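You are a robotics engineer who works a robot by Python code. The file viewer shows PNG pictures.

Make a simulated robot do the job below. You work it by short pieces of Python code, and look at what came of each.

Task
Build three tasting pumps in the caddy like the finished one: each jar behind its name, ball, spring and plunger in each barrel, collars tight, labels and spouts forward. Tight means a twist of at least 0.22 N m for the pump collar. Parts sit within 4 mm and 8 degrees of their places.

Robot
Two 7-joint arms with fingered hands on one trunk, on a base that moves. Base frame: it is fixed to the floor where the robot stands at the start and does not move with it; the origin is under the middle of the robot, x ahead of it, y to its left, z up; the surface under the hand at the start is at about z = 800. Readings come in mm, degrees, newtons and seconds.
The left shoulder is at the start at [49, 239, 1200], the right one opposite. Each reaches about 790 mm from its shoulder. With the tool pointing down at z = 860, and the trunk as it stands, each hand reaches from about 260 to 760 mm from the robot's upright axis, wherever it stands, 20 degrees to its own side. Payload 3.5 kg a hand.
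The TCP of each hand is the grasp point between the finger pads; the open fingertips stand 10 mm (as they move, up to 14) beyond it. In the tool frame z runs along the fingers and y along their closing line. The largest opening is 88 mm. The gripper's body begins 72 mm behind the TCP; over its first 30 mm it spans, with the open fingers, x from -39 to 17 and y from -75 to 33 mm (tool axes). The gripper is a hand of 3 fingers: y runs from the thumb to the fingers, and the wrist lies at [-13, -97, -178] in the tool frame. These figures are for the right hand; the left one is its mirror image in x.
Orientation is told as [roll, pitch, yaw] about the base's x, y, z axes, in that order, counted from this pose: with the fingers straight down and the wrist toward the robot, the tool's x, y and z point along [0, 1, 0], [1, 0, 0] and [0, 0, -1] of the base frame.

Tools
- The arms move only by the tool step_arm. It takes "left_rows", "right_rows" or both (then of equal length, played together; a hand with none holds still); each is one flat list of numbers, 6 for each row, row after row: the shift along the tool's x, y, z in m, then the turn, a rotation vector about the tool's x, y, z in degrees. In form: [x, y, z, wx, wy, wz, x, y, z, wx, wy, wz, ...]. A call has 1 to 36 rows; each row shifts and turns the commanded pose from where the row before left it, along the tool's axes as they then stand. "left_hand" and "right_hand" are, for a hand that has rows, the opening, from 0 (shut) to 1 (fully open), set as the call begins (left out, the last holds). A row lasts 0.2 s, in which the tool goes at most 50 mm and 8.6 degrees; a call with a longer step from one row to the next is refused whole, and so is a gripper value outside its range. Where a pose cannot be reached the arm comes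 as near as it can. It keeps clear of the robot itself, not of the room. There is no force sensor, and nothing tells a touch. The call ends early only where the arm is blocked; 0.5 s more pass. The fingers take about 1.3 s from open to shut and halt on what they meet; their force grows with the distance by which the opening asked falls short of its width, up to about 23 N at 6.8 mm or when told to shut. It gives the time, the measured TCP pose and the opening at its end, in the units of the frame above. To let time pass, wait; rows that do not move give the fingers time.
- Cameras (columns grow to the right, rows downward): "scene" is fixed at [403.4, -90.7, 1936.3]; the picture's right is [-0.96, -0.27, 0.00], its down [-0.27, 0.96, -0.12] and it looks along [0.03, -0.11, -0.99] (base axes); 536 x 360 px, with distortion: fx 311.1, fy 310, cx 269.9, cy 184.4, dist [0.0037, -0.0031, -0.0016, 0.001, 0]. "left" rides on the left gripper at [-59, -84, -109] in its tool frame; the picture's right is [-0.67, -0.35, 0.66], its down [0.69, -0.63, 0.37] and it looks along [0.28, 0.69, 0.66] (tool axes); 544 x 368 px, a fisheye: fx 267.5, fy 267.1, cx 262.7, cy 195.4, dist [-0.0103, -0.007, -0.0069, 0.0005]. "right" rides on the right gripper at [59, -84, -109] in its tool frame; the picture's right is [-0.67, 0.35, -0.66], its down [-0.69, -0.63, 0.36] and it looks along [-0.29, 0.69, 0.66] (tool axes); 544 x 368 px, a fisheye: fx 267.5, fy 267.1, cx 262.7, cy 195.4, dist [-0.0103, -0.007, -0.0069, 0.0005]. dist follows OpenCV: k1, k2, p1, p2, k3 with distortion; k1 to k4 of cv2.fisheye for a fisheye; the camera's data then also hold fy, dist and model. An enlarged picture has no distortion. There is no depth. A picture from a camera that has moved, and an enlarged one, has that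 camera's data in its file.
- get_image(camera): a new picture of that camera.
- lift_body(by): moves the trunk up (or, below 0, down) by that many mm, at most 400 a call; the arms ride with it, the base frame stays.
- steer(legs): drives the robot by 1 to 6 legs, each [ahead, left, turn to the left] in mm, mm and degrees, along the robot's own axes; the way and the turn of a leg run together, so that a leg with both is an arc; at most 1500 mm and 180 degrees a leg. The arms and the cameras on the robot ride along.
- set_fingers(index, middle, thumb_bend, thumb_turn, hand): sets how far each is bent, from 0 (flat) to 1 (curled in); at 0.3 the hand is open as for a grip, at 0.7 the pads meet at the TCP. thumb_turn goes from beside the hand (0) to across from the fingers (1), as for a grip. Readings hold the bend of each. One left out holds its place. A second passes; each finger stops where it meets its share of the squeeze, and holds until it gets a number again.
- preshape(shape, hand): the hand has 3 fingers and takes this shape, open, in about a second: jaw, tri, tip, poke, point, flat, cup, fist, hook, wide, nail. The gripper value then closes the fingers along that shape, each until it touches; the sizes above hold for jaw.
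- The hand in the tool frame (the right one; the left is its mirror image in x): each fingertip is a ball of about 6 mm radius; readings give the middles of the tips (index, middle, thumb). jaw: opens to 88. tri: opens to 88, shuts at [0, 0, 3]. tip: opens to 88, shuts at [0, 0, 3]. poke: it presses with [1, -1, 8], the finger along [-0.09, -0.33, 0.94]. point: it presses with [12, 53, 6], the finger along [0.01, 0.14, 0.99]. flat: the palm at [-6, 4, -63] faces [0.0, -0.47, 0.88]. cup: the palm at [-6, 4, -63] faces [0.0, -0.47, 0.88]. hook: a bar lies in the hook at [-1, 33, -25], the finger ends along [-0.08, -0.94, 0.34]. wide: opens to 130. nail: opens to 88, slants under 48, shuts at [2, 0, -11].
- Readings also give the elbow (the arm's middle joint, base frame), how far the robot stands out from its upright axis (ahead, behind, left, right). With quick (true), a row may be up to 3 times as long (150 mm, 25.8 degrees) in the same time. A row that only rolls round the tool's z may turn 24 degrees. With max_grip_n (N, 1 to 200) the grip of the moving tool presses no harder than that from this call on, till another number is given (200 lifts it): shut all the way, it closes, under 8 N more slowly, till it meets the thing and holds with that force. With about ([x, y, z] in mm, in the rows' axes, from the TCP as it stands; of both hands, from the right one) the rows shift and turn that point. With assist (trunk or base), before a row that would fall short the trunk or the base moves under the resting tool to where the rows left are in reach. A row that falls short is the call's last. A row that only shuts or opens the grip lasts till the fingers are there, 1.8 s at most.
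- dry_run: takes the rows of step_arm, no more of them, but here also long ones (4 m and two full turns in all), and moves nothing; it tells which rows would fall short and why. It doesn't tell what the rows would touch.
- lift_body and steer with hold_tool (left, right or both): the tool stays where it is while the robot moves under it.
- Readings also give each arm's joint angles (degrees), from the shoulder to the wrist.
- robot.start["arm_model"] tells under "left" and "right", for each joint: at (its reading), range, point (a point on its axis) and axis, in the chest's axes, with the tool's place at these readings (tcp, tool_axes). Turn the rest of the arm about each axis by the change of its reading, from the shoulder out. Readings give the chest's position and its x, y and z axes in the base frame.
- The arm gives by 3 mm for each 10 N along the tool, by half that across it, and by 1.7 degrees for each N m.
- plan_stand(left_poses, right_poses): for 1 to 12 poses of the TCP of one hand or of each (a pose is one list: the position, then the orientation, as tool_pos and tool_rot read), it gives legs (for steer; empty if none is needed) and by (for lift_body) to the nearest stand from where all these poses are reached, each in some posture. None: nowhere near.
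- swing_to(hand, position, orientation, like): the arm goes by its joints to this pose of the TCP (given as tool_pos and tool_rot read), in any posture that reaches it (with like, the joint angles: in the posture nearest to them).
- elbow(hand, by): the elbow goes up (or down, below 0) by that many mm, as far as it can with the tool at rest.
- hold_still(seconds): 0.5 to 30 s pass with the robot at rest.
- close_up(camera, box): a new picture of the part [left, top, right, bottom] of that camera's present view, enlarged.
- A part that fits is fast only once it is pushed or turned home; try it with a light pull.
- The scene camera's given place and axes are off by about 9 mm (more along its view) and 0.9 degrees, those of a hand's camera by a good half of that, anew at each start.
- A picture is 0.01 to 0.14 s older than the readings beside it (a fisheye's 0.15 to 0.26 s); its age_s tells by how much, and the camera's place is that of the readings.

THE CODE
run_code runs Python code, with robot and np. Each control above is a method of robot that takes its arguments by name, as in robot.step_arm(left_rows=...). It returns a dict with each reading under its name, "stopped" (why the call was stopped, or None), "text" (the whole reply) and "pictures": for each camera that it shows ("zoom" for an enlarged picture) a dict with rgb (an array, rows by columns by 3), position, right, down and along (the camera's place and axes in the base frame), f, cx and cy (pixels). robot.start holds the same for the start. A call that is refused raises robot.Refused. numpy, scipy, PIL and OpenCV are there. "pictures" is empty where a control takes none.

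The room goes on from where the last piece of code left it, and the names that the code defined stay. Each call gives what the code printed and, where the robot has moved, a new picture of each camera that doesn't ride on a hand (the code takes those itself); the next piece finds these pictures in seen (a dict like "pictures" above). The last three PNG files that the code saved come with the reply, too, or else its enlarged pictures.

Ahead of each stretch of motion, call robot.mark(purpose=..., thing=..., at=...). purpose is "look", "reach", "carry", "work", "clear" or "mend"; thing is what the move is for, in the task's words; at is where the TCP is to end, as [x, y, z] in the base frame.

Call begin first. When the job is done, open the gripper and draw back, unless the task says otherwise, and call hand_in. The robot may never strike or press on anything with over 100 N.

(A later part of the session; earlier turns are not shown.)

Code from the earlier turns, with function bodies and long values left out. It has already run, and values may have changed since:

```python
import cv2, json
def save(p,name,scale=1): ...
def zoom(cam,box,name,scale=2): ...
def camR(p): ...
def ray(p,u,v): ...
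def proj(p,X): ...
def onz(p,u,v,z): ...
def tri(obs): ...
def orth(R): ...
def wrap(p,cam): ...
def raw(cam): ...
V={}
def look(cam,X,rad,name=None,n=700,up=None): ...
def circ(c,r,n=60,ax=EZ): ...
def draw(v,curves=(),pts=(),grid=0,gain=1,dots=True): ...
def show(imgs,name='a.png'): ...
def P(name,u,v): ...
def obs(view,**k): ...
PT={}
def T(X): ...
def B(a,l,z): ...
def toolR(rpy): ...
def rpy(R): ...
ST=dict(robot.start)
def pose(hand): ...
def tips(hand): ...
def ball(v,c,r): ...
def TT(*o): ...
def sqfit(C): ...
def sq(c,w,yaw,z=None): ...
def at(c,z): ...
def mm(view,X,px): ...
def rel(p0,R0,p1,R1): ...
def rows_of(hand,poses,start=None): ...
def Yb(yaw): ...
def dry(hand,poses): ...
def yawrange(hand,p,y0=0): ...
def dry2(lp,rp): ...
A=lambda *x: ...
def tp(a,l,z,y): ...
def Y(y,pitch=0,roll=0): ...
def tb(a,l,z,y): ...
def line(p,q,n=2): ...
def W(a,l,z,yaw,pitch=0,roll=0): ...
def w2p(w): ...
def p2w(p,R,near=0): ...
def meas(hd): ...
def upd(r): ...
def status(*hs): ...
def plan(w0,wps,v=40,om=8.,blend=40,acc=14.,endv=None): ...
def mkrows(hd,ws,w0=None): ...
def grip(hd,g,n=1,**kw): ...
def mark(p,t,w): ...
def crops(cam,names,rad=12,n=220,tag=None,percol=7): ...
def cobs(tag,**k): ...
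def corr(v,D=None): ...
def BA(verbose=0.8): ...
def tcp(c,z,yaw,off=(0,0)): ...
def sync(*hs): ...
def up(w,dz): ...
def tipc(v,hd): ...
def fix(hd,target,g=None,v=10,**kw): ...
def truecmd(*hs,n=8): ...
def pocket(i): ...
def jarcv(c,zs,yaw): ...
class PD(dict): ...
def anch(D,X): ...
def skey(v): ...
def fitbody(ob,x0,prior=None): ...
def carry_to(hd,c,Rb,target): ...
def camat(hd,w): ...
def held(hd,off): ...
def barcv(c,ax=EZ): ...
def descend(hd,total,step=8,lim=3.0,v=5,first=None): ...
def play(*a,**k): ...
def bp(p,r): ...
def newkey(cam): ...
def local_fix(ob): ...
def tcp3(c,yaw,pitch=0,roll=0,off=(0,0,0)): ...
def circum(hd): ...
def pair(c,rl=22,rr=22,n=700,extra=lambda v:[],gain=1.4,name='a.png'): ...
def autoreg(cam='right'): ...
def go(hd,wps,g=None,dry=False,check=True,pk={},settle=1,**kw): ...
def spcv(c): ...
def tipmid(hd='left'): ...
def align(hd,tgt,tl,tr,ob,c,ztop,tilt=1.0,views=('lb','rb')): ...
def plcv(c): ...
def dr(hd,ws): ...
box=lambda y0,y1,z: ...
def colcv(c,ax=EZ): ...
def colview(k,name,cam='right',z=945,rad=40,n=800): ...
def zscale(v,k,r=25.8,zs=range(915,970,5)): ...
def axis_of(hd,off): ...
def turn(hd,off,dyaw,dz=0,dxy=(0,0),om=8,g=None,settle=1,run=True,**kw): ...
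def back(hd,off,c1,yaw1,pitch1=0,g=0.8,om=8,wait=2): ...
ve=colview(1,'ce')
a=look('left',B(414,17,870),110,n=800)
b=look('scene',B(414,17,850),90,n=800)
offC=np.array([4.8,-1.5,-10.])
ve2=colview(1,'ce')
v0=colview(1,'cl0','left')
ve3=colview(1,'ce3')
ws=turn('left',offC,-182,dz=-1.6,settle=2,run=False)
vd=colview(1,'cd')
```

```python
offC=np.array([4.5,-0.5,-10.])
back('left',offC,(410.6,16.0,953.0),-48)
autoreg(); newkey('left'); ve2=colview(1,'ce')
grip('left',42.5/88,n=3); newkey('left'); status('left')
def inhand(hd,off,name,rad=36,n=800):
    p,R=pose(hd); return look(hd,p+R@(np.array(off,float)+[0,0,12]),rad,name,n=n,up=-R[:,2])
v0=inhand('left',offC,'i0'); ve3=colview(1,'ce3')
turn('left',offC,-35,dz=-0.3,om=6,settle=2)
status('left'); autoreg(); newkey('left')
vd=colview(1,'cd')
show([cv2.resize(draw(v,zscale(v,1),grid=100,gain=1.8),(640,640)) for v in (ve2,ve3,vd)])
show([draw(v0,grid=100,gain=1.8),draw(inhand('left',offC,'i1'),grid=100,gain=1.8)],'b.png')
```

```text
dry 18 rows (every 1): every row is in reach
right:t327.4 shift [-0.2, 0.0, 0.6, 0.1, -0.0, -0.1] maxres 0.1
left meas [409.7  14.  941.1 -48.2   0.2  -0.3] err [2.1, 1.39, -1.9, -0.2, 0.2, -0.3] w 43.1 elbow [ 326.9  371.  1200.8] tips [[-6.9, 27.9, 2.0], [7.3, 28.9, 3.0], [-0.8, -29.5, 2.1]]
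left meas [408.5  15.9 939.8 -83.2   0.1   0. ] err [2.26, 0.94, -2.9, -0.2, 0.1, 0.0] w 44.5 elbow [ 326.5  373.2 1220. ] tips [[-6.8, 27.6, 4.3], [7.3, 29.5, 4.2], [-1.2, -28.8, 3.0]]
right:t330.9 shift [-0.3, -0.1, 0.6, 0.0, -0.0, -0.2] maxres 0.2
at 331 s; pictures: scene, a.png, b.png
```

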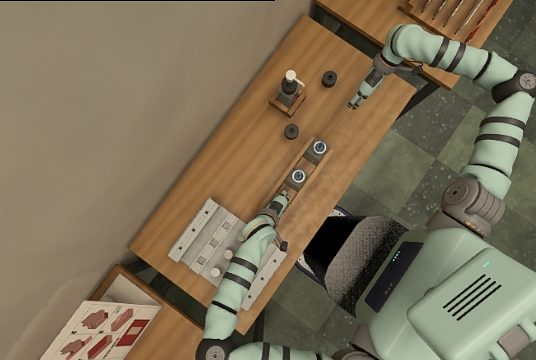

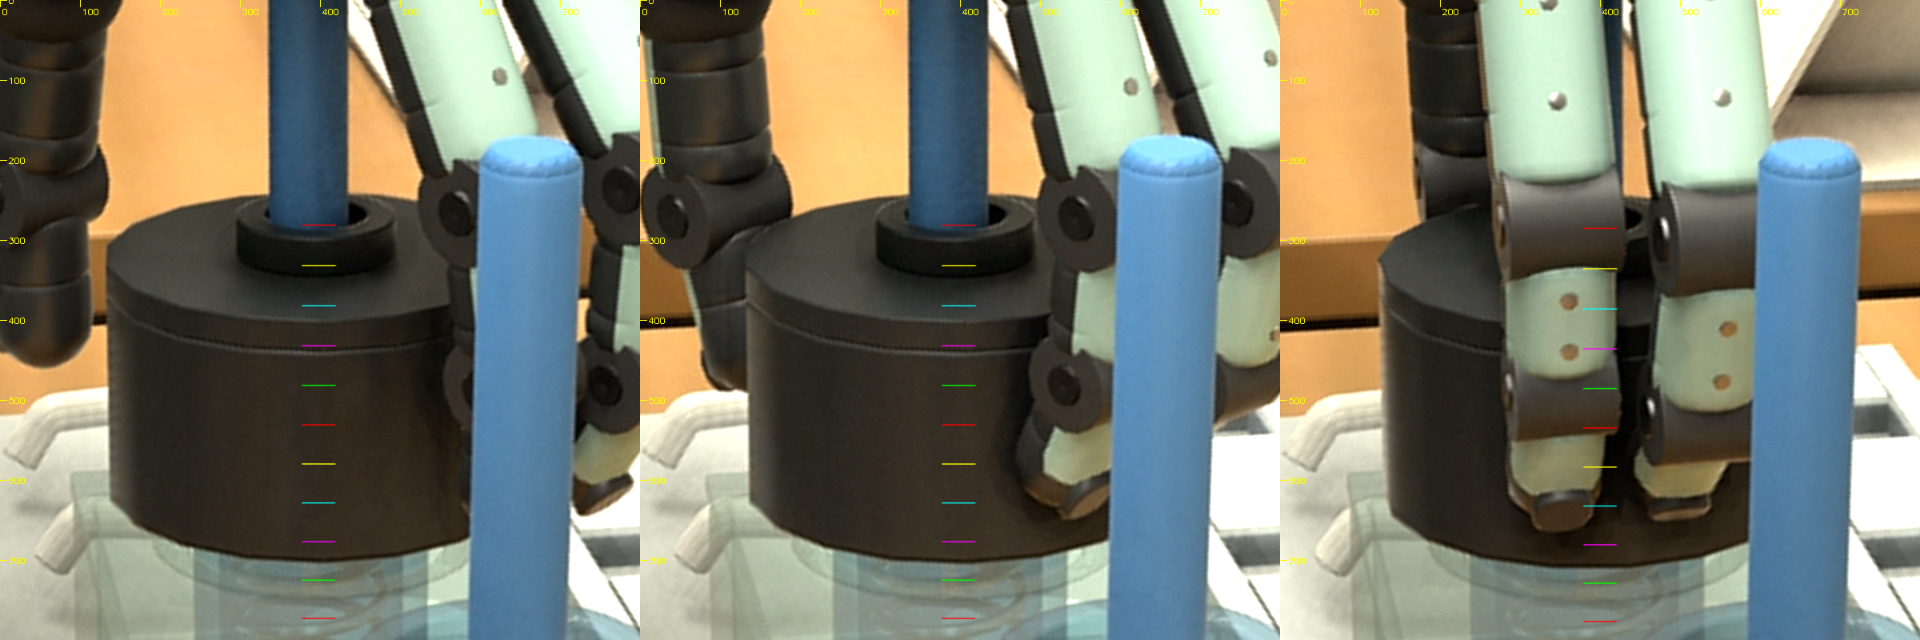

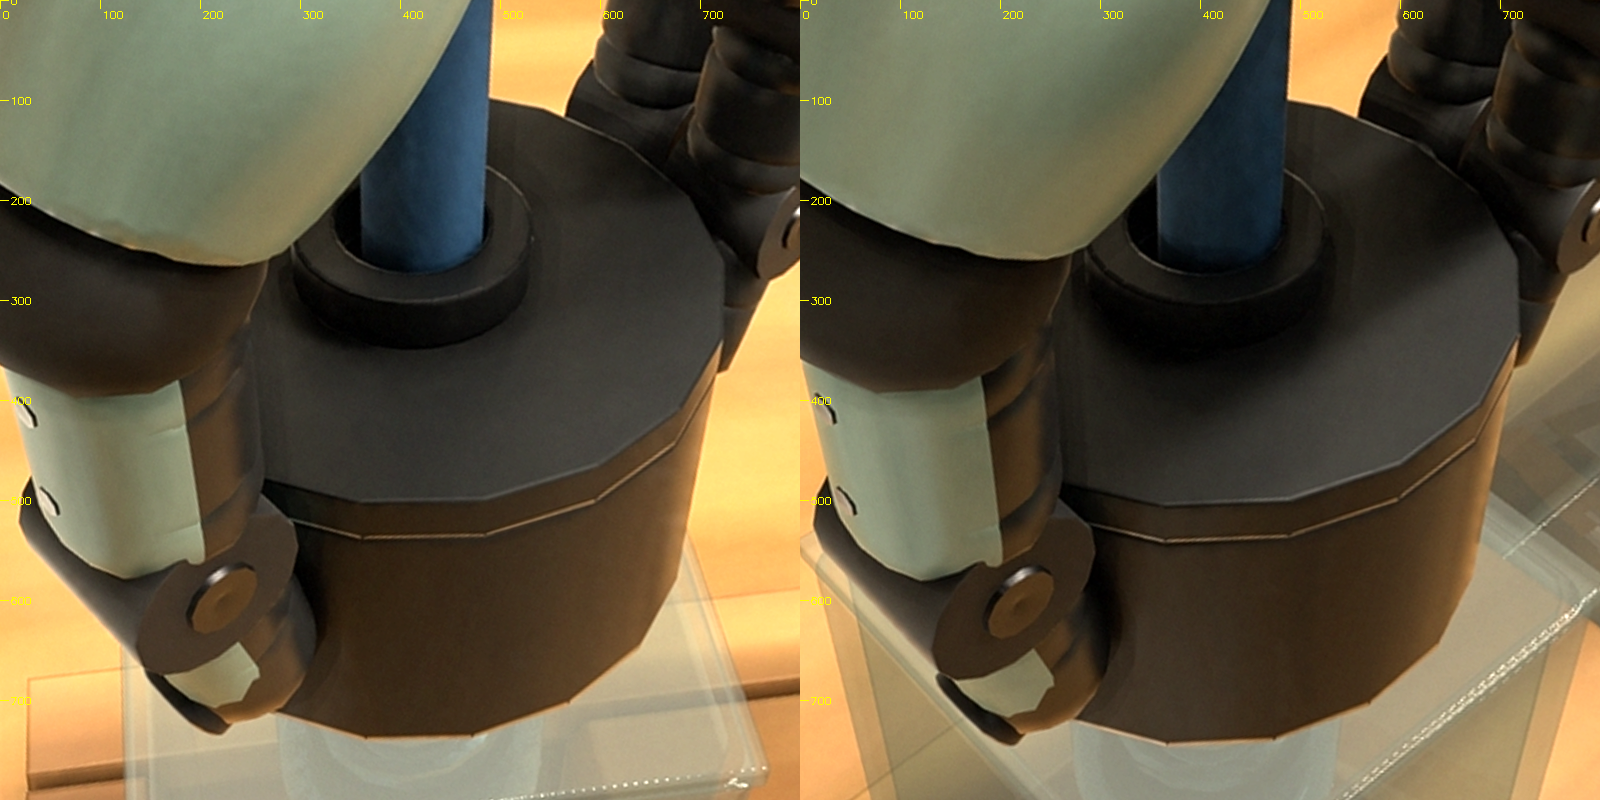

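```python
def step(hd,off,dy,k,ob):
    a=V['i1']; b=V['cd']
    turn(hd,off,dy,dz=0,om=6,settle=2); status(hd)
    if hd=='left': autoreg()
    newkey(hd)
    a2=inhand(hd,off,'i1'); b2=colview(k,'cd',ob)
    show([draw(a,grid=100,gain=1.8),draw(a2,grid=100,gain=1.8)],'a.png')
    s=look('scene',B(414,-95,835),190,n=800)
    show([cv2.resize(i,(640,640)) for i in (draw(b,zscale(b,k),grid=100,gain=1.8),draw(b2,zscale(b2,k),grid=100,gain=1.8),draw(s,[np.array([PT['cFL'],PT['cFR'],PT['cBR'],PT['cBL'],PT['cFL']])]))],'b.png')
step('left',offC,-18,1,'right')
```

```text
left meas [ 407.1   17.9  939.  -101.1    0.1    0.1] err [0.97, 1.57, -3.7, -0.1, 0.1, 0.1] w 44.5 elbow [ 327.   364.4 1196.2] tips [[-6.9, 27.0, 4.4], [6.2, 28.9, 4.1], [0.2, -29.1, 3.2]]
right:t332.4 shift [-0.2, -0.2, 0.5, 0.0, -0.0, -0.2] maxres 0.2
at 332 s; pictures: scene, a.png, b.png
```

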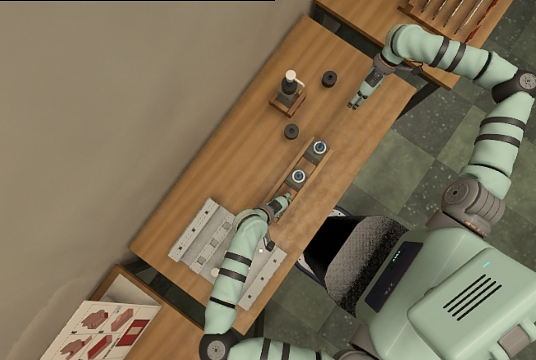

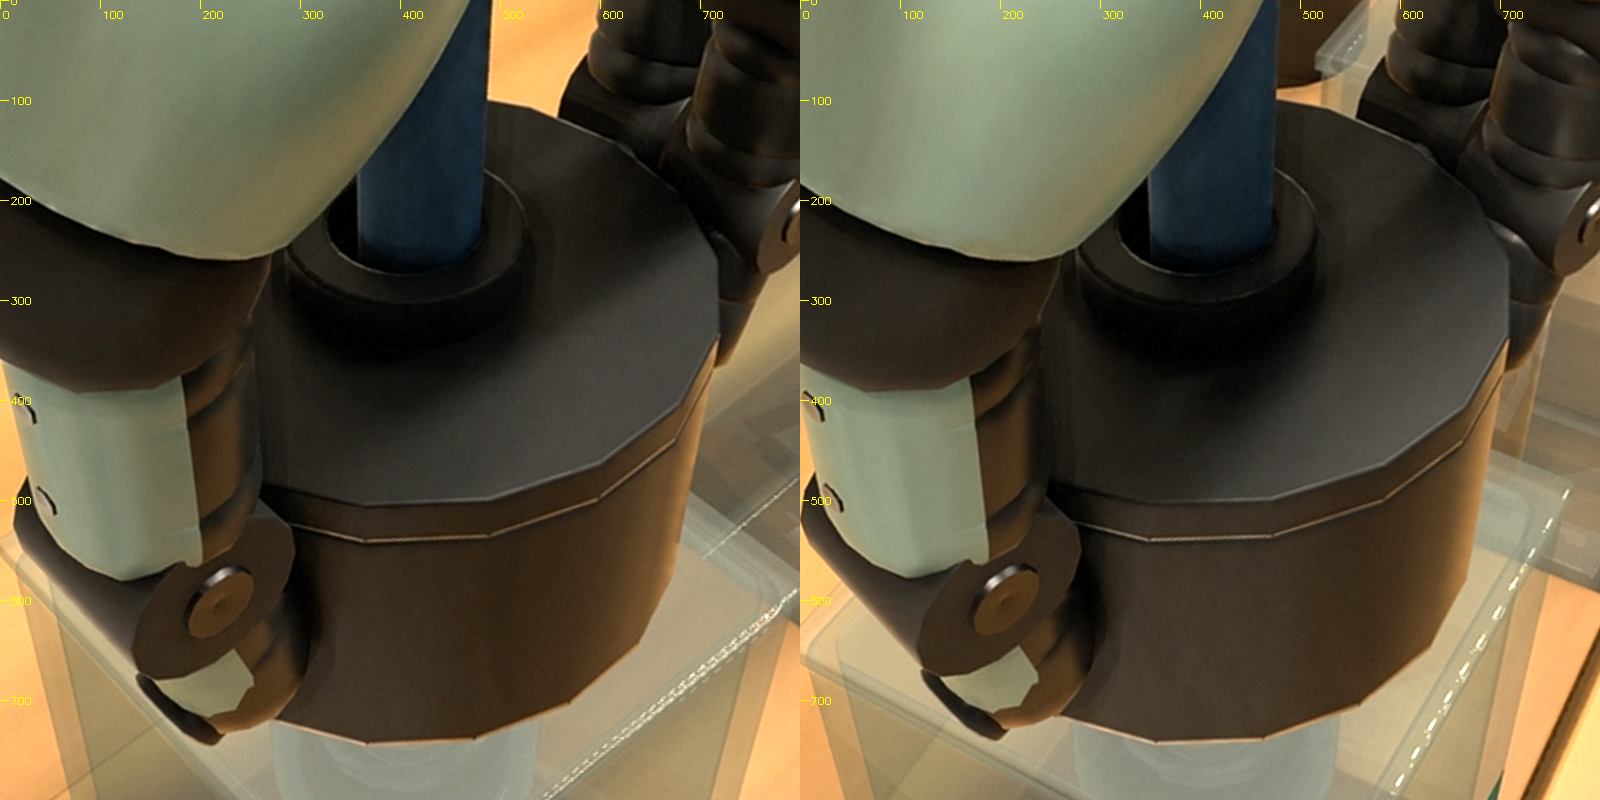

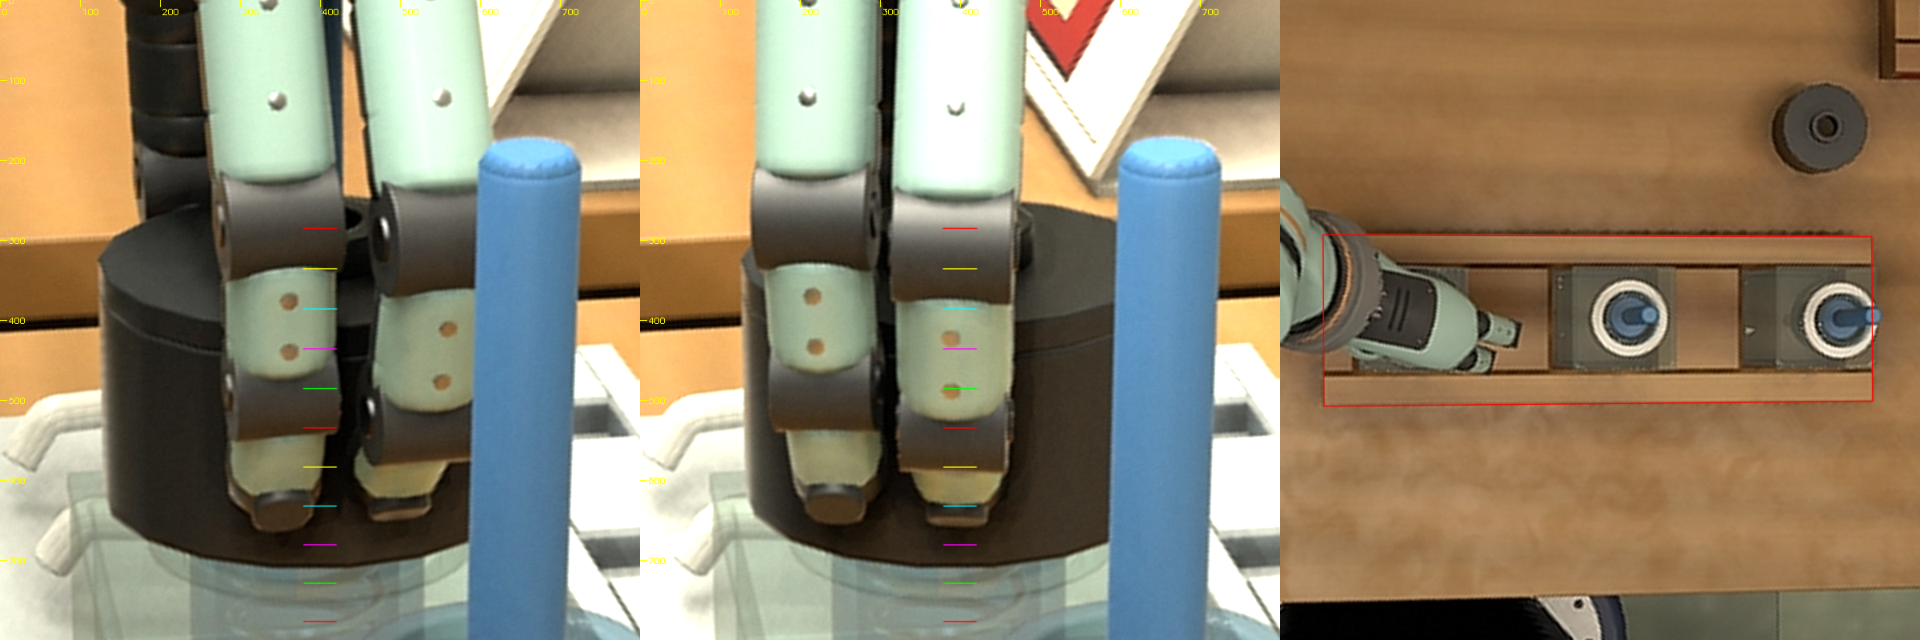

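```python
step('left',offC,-30,1,'right')
```

```text
left meas [ 407.2   20.   940.7 -130.9   -0.1   -0.1] err [0.37, 1.46, -2.0, 0.1, -0.1, -0.1] w 44.5 elbow [ 341.1  332.9 1176.8] tips [[-6.9, 27.0, 4.4], [8.3, 28.8, 3.0], [0.2, -29.1, 3.2]]
right:t334.0 shift [-0.4, 0.0, 0.5, 0.0, -0.0, -0.2] maxres 0.2
at 334 s; pictures: scene, a.png, b.png
```

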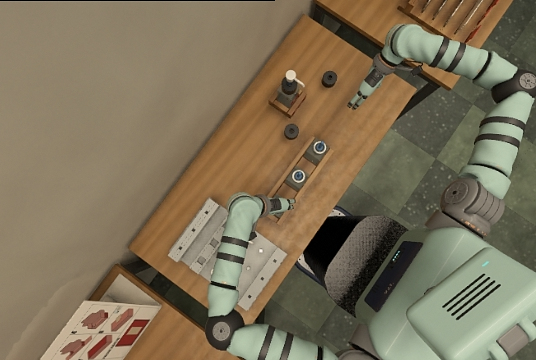

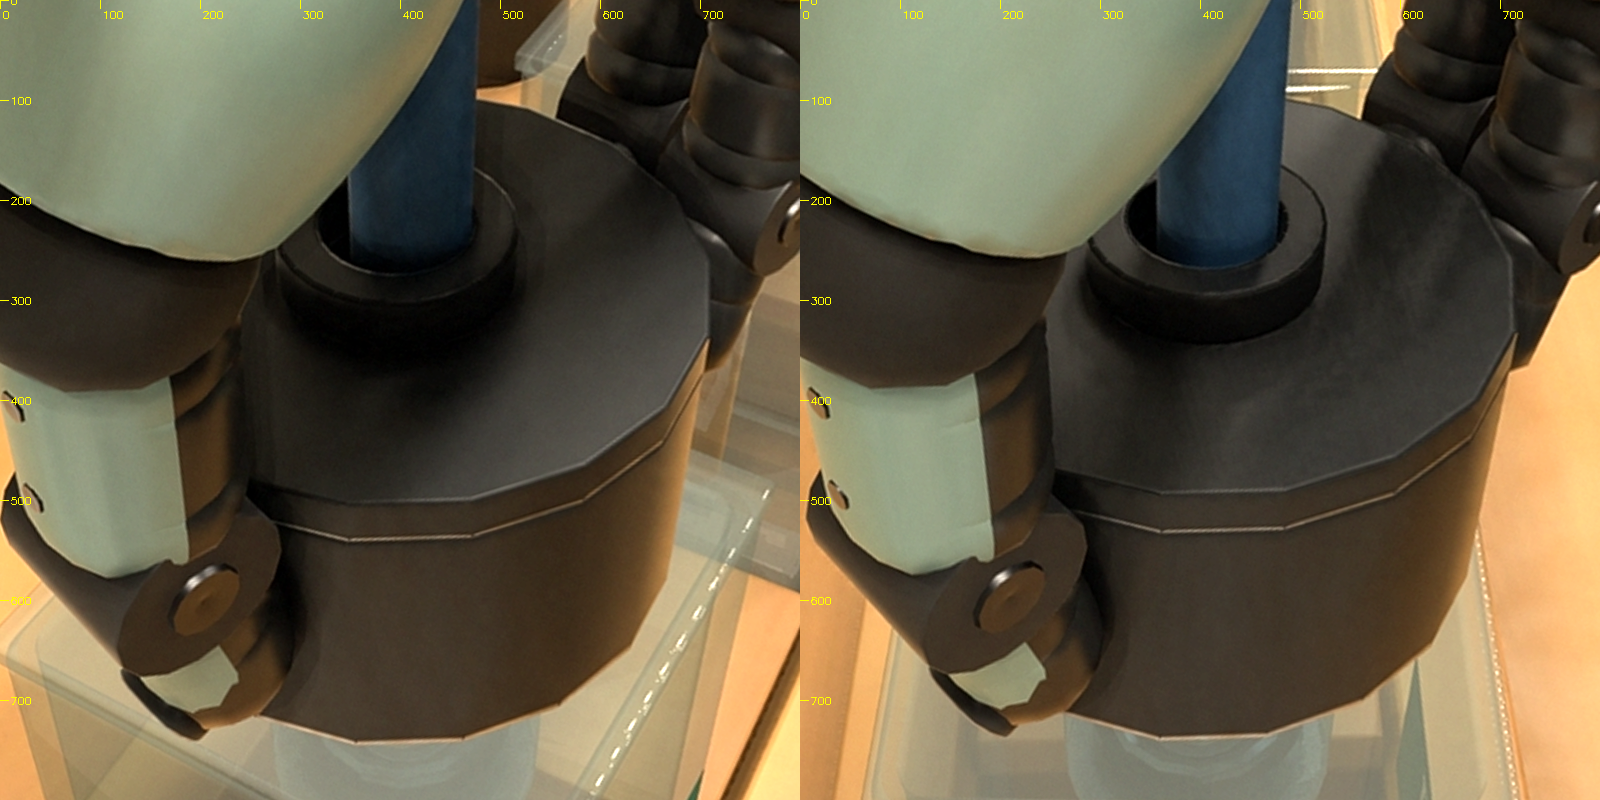

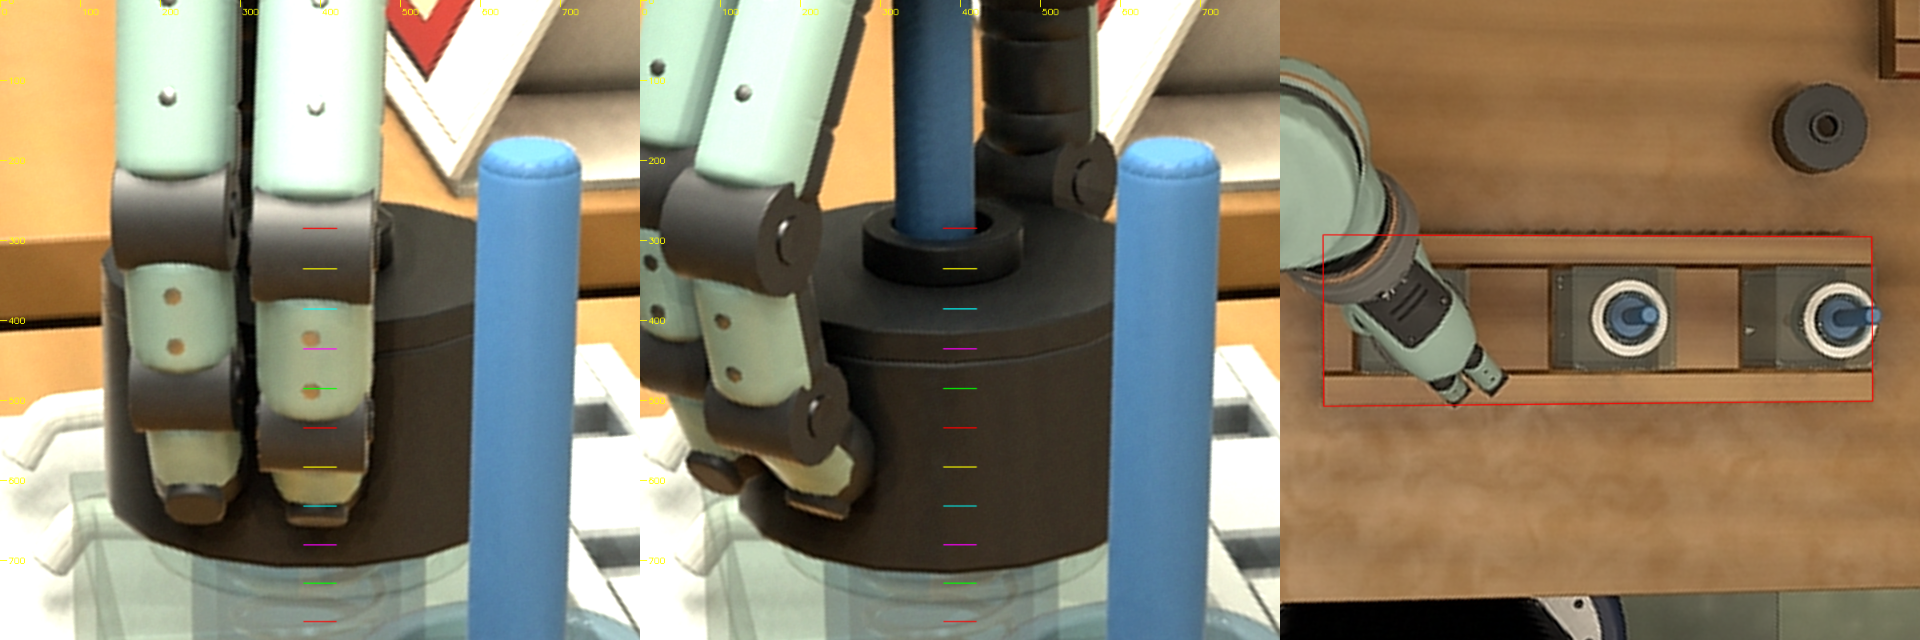

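```python
if play(left=turn('left',offC,-34,om=6,run=False),dry=True): step('left',offC,-34,1,'right')
```

```text
dry 8 rows (every 1): every row is in reach
left meas [ 409.6   21.8  939.6 -165.1    0.1    0. ] err [0.61, 1.63, -3.1, -0.1, 0.1, 0.0] w 44.3 elbow [ 353.5  273.8 1174.8] tips [[-6.2, 27.3, 3.9], [8.1, 28.5, 2.7], [-0.9, -30.1, 1.6]]
right:t335.9 shift [-0.5, 0.3, 0.4, 0.0, -0.0, -0.2] maxres 0.2
at 336 s; pictures: scene, a.png, b.png
```

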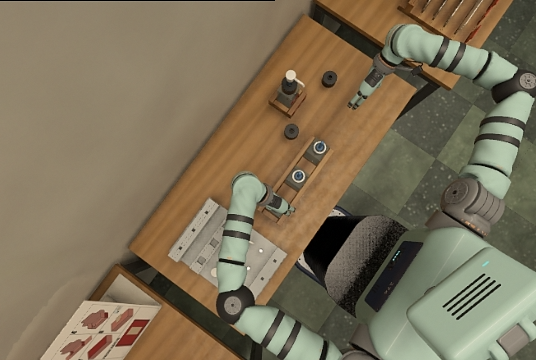

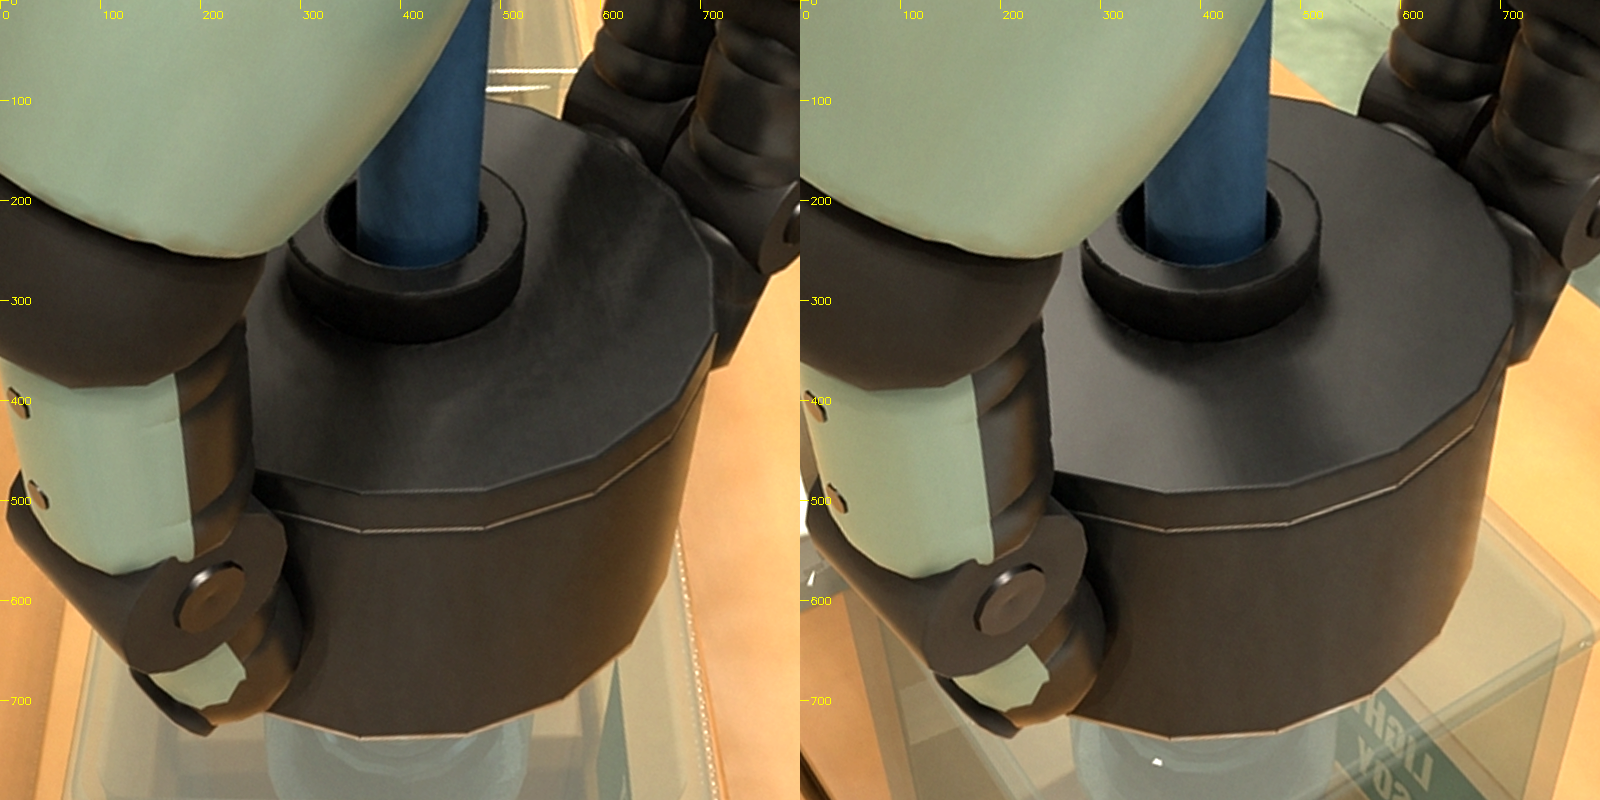

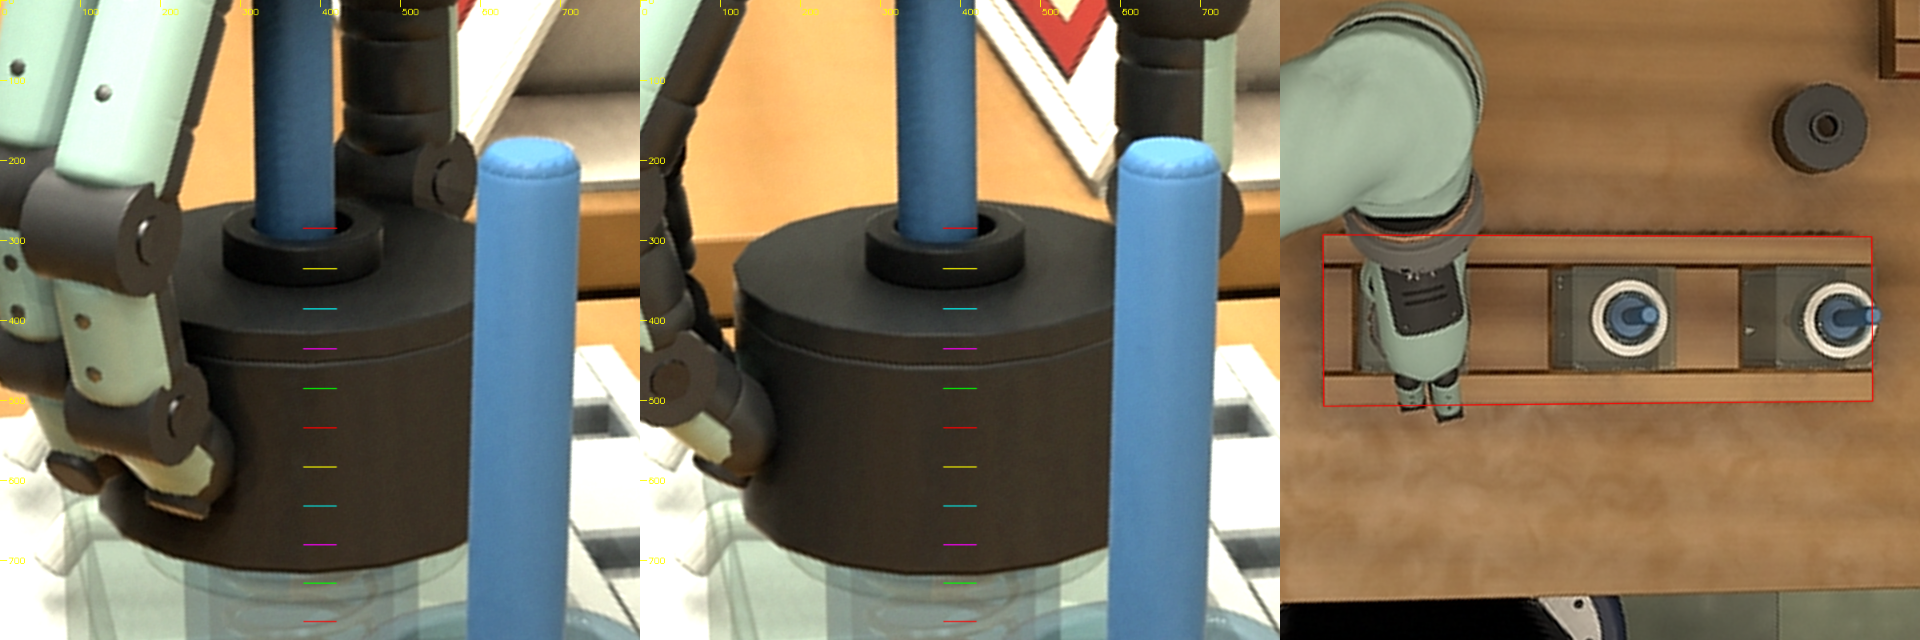

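```python
back('left',offC,(410.8,16.0,952.3),-45)
autoreg(); ve2=colview(1,'cd')
grip('left',42.5/88,n=3); newkey('left'); status('left'); inhand('left',offC,'i1')
step('left',offC,-35,1,'right')
```

```text
dry 19 rows (every 1): every row is in reach
right:t341.1 shift [-0.4, 0.3, 0.4, 0.1, -0.0, -0.1] maxres 0.1
left meas [407.7  12.1 939.8 -45.   -0.3  -0.3] err [-0.25, -0.36, -2.5, 0.0, -0.3, -0.3] w 42.8 elbow [ 329.8  364.2 1210.5] tips [[-6.2, 25.7, 3.2], [7.7, 29.2, 3.3], [-0.1, -29.4, 3.6]]
left meas [408.8  17.4 940.1 -79.9  -0.1   0. ] err [2.3, 2.67, -2.2, 0.1, -0.1, 0.0] w 43.7 elbow [ 332.7  364.3 1246.6] tips [[-7.1, 26.1, 3.8], [7.8, 27.8, 2.9], [0.0, -30.1, 3.1]]
right:t345.1 shift [-0.4, -0.2, 0.6, 0.0, -0.0, -0.2] maxres 0.2
at 345 s; pictures: scene, a.png, b.png
```

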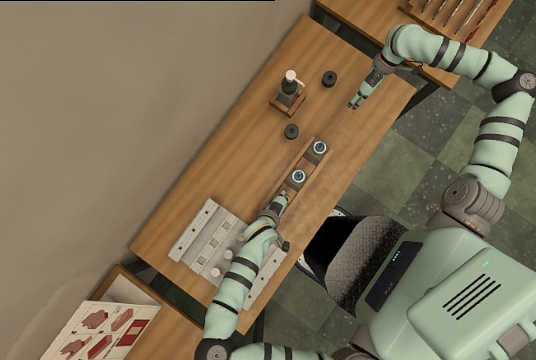

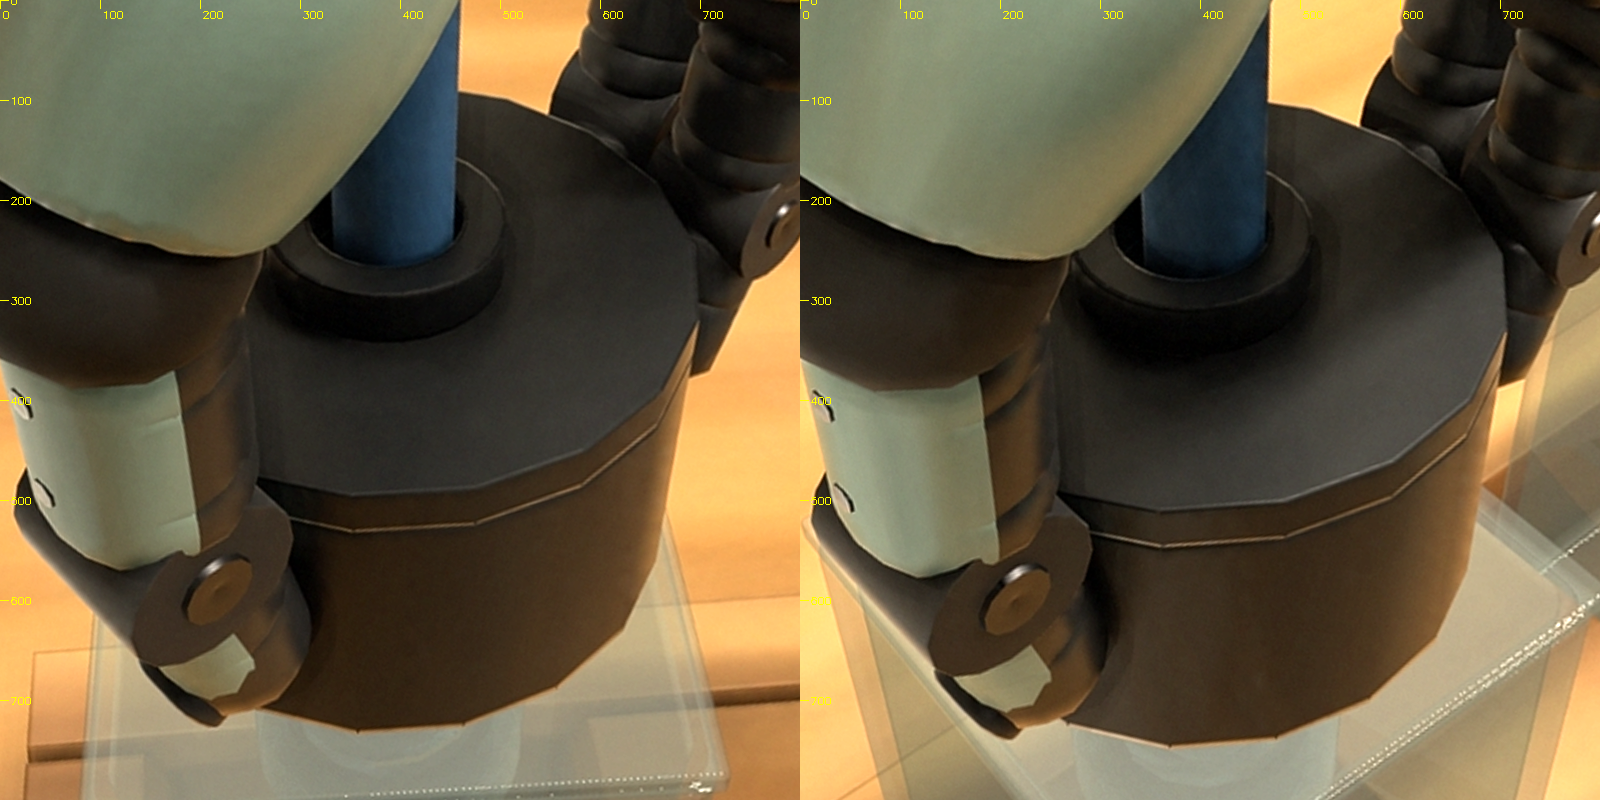

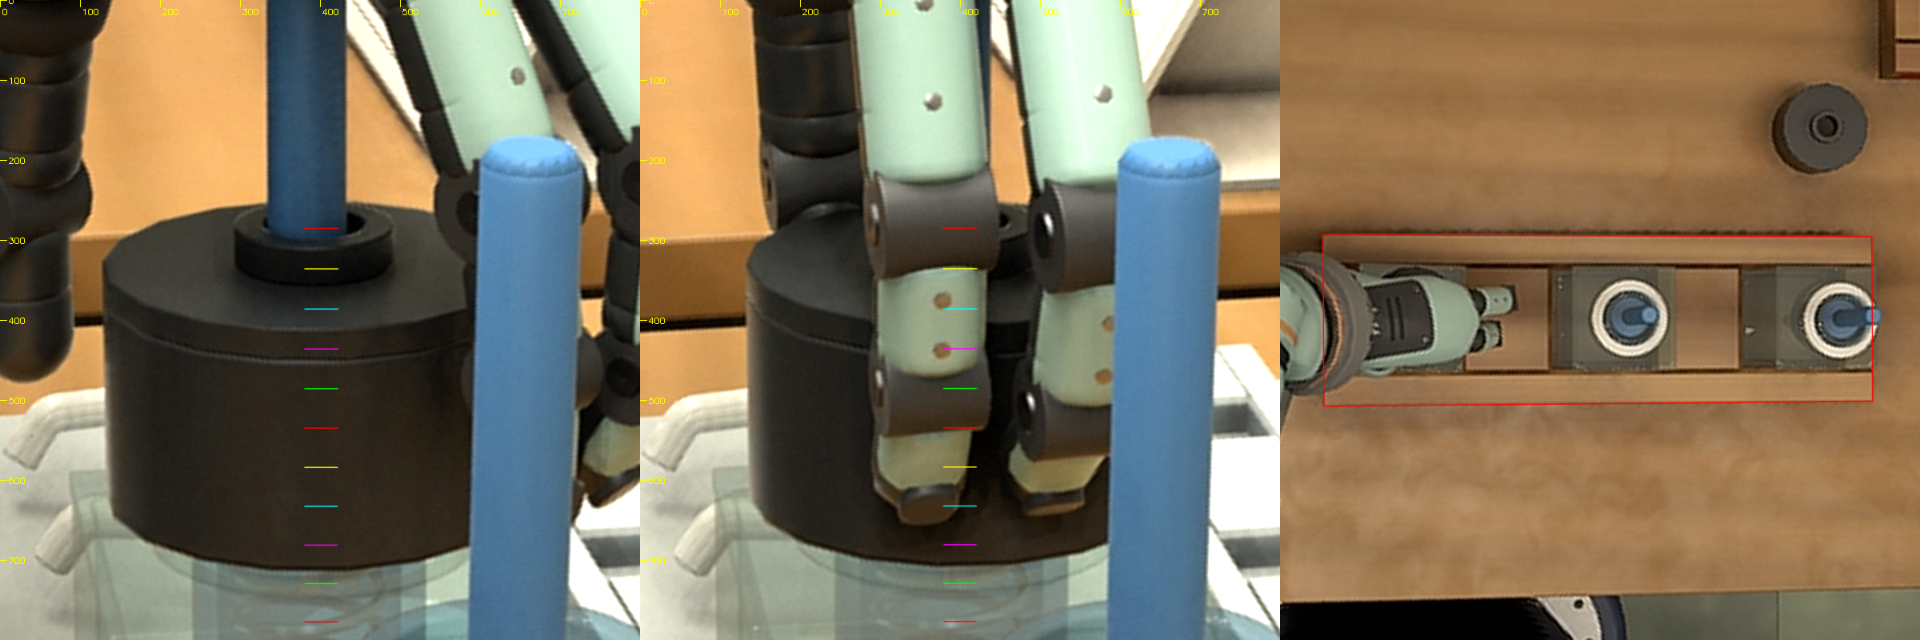

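```python
step('left',offC,-40,1,'right')
```

```text
left meas [ 407.9   20.1  939.7 -120.1    0.     0. ] err [1.22, 2.24, -2.6, -0.1, 0.0, 0.0] w 43.3 elbow [ 337.2  345.9 1193.9] tips [[-7.4, 25.6, 3.4], [7.2, 27.5, 3.2], [-1.1, -30.1, 3.1]]
right:t347.6 shift [-0.3, -0.3, 0.5, -0.0, -0.0, -0.2] maxres 0.1
at 348 s; pictures: scene, a.png, b.png
```

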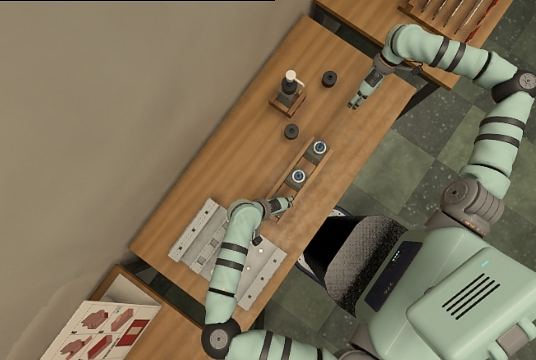

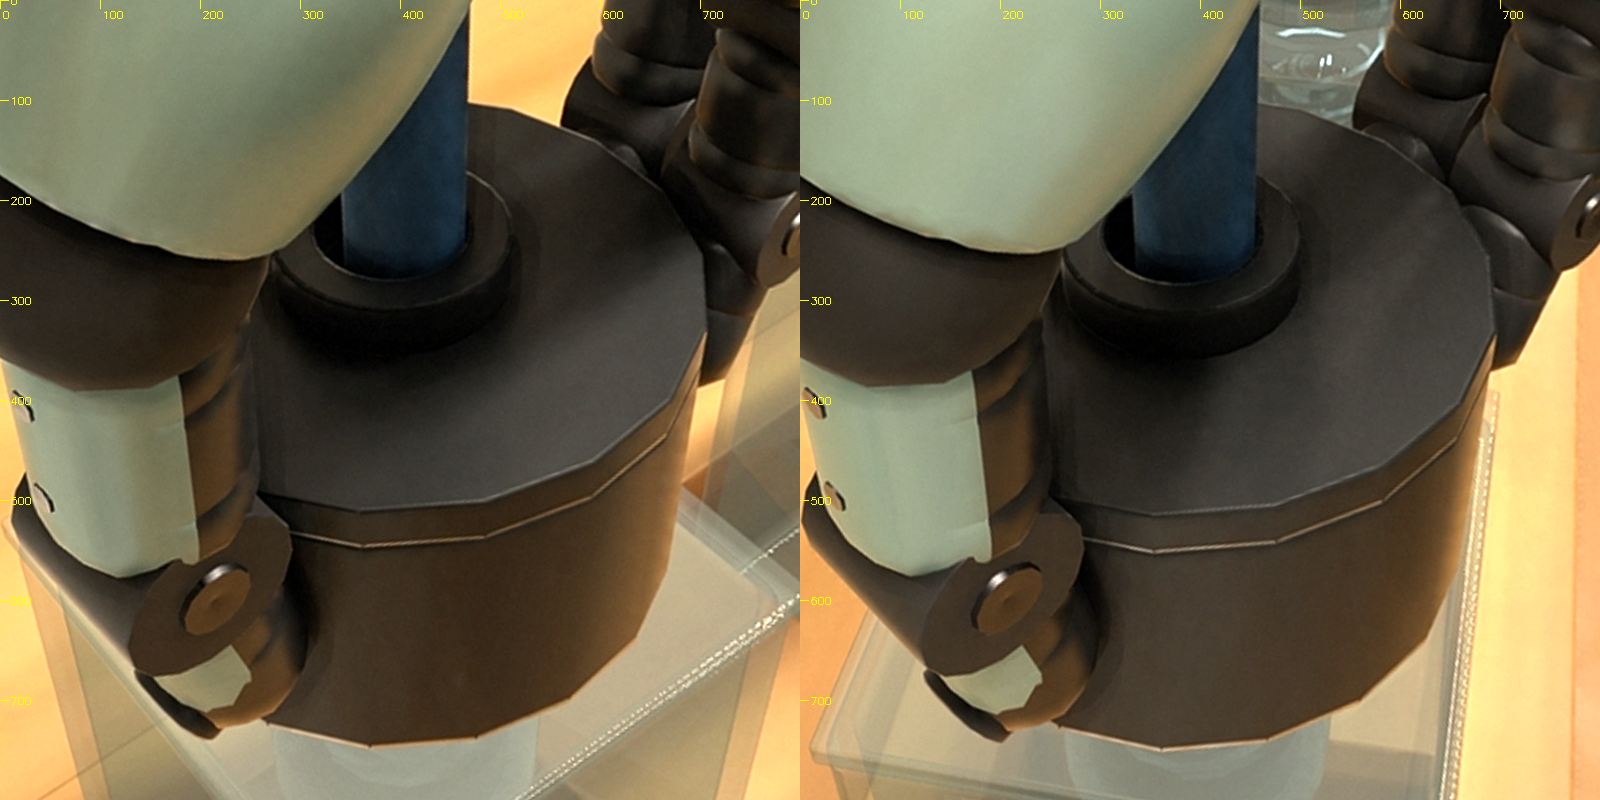

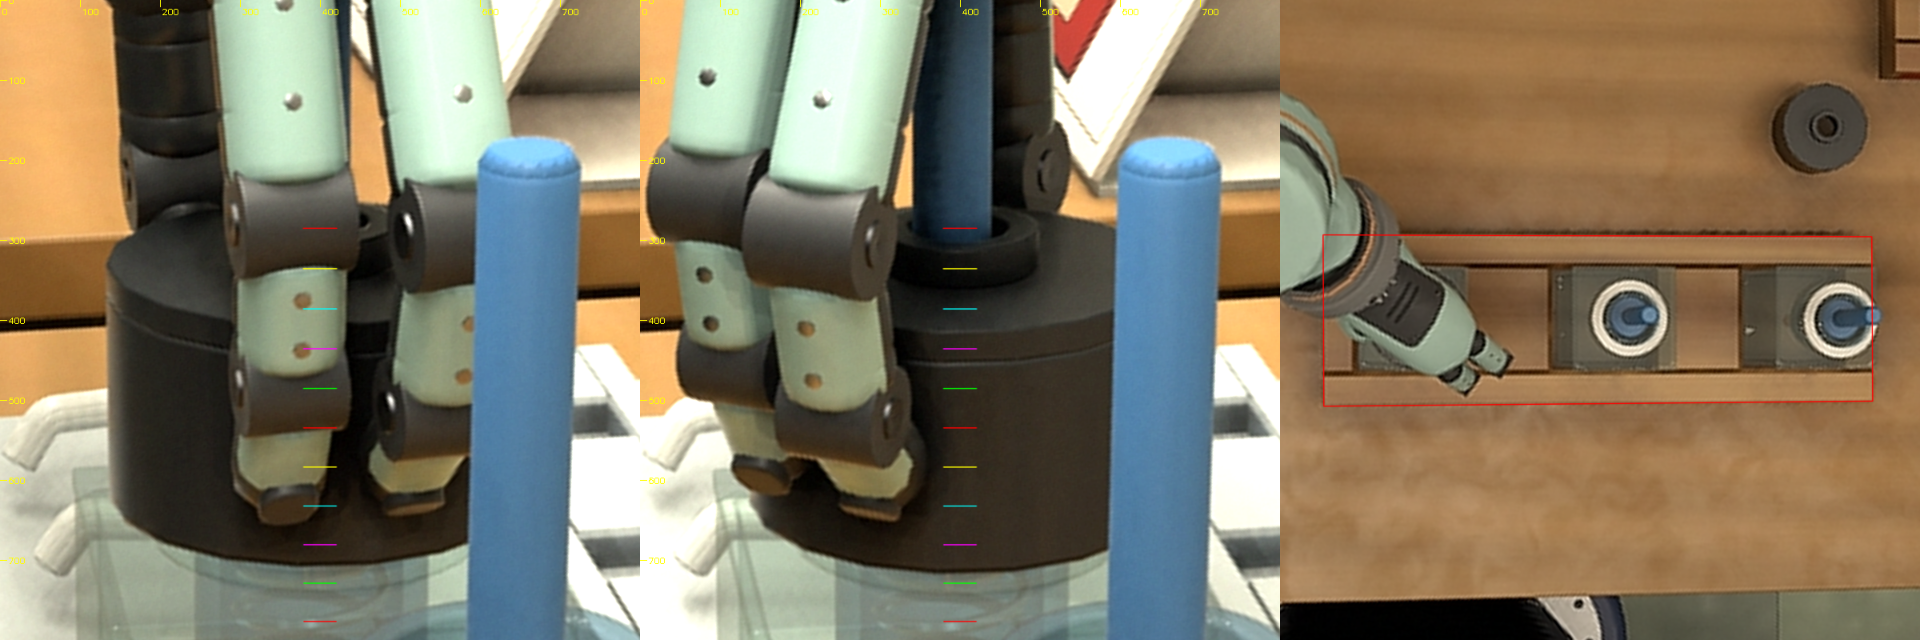

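```python
if play(left=turn('left',offC,-45,om=6,run=False),dry=True): step('left',offC,-45,1,'right')
```

```text
dry 10 rows (every 1): every row is in reach
left meas [ 409.7   22.9  941.6 -165.    -0.1    0.2] err [0.56, 2.65, -0.7, 0.0, -0.1, 0.2] w 41.9 elbow [ 354.1  275.  1184.9] tips [[-7.4, 25.6, 3.4], [7.0, 27.1, 2.7], [-0.8, -28.1, 3.9]]
right:t350.0 shift [-0.5, -0.3, 0.5, -0.0, -0.0, -0.1] maxres 0.2
at 350 s; pictures: scene, a.png, b.png
```

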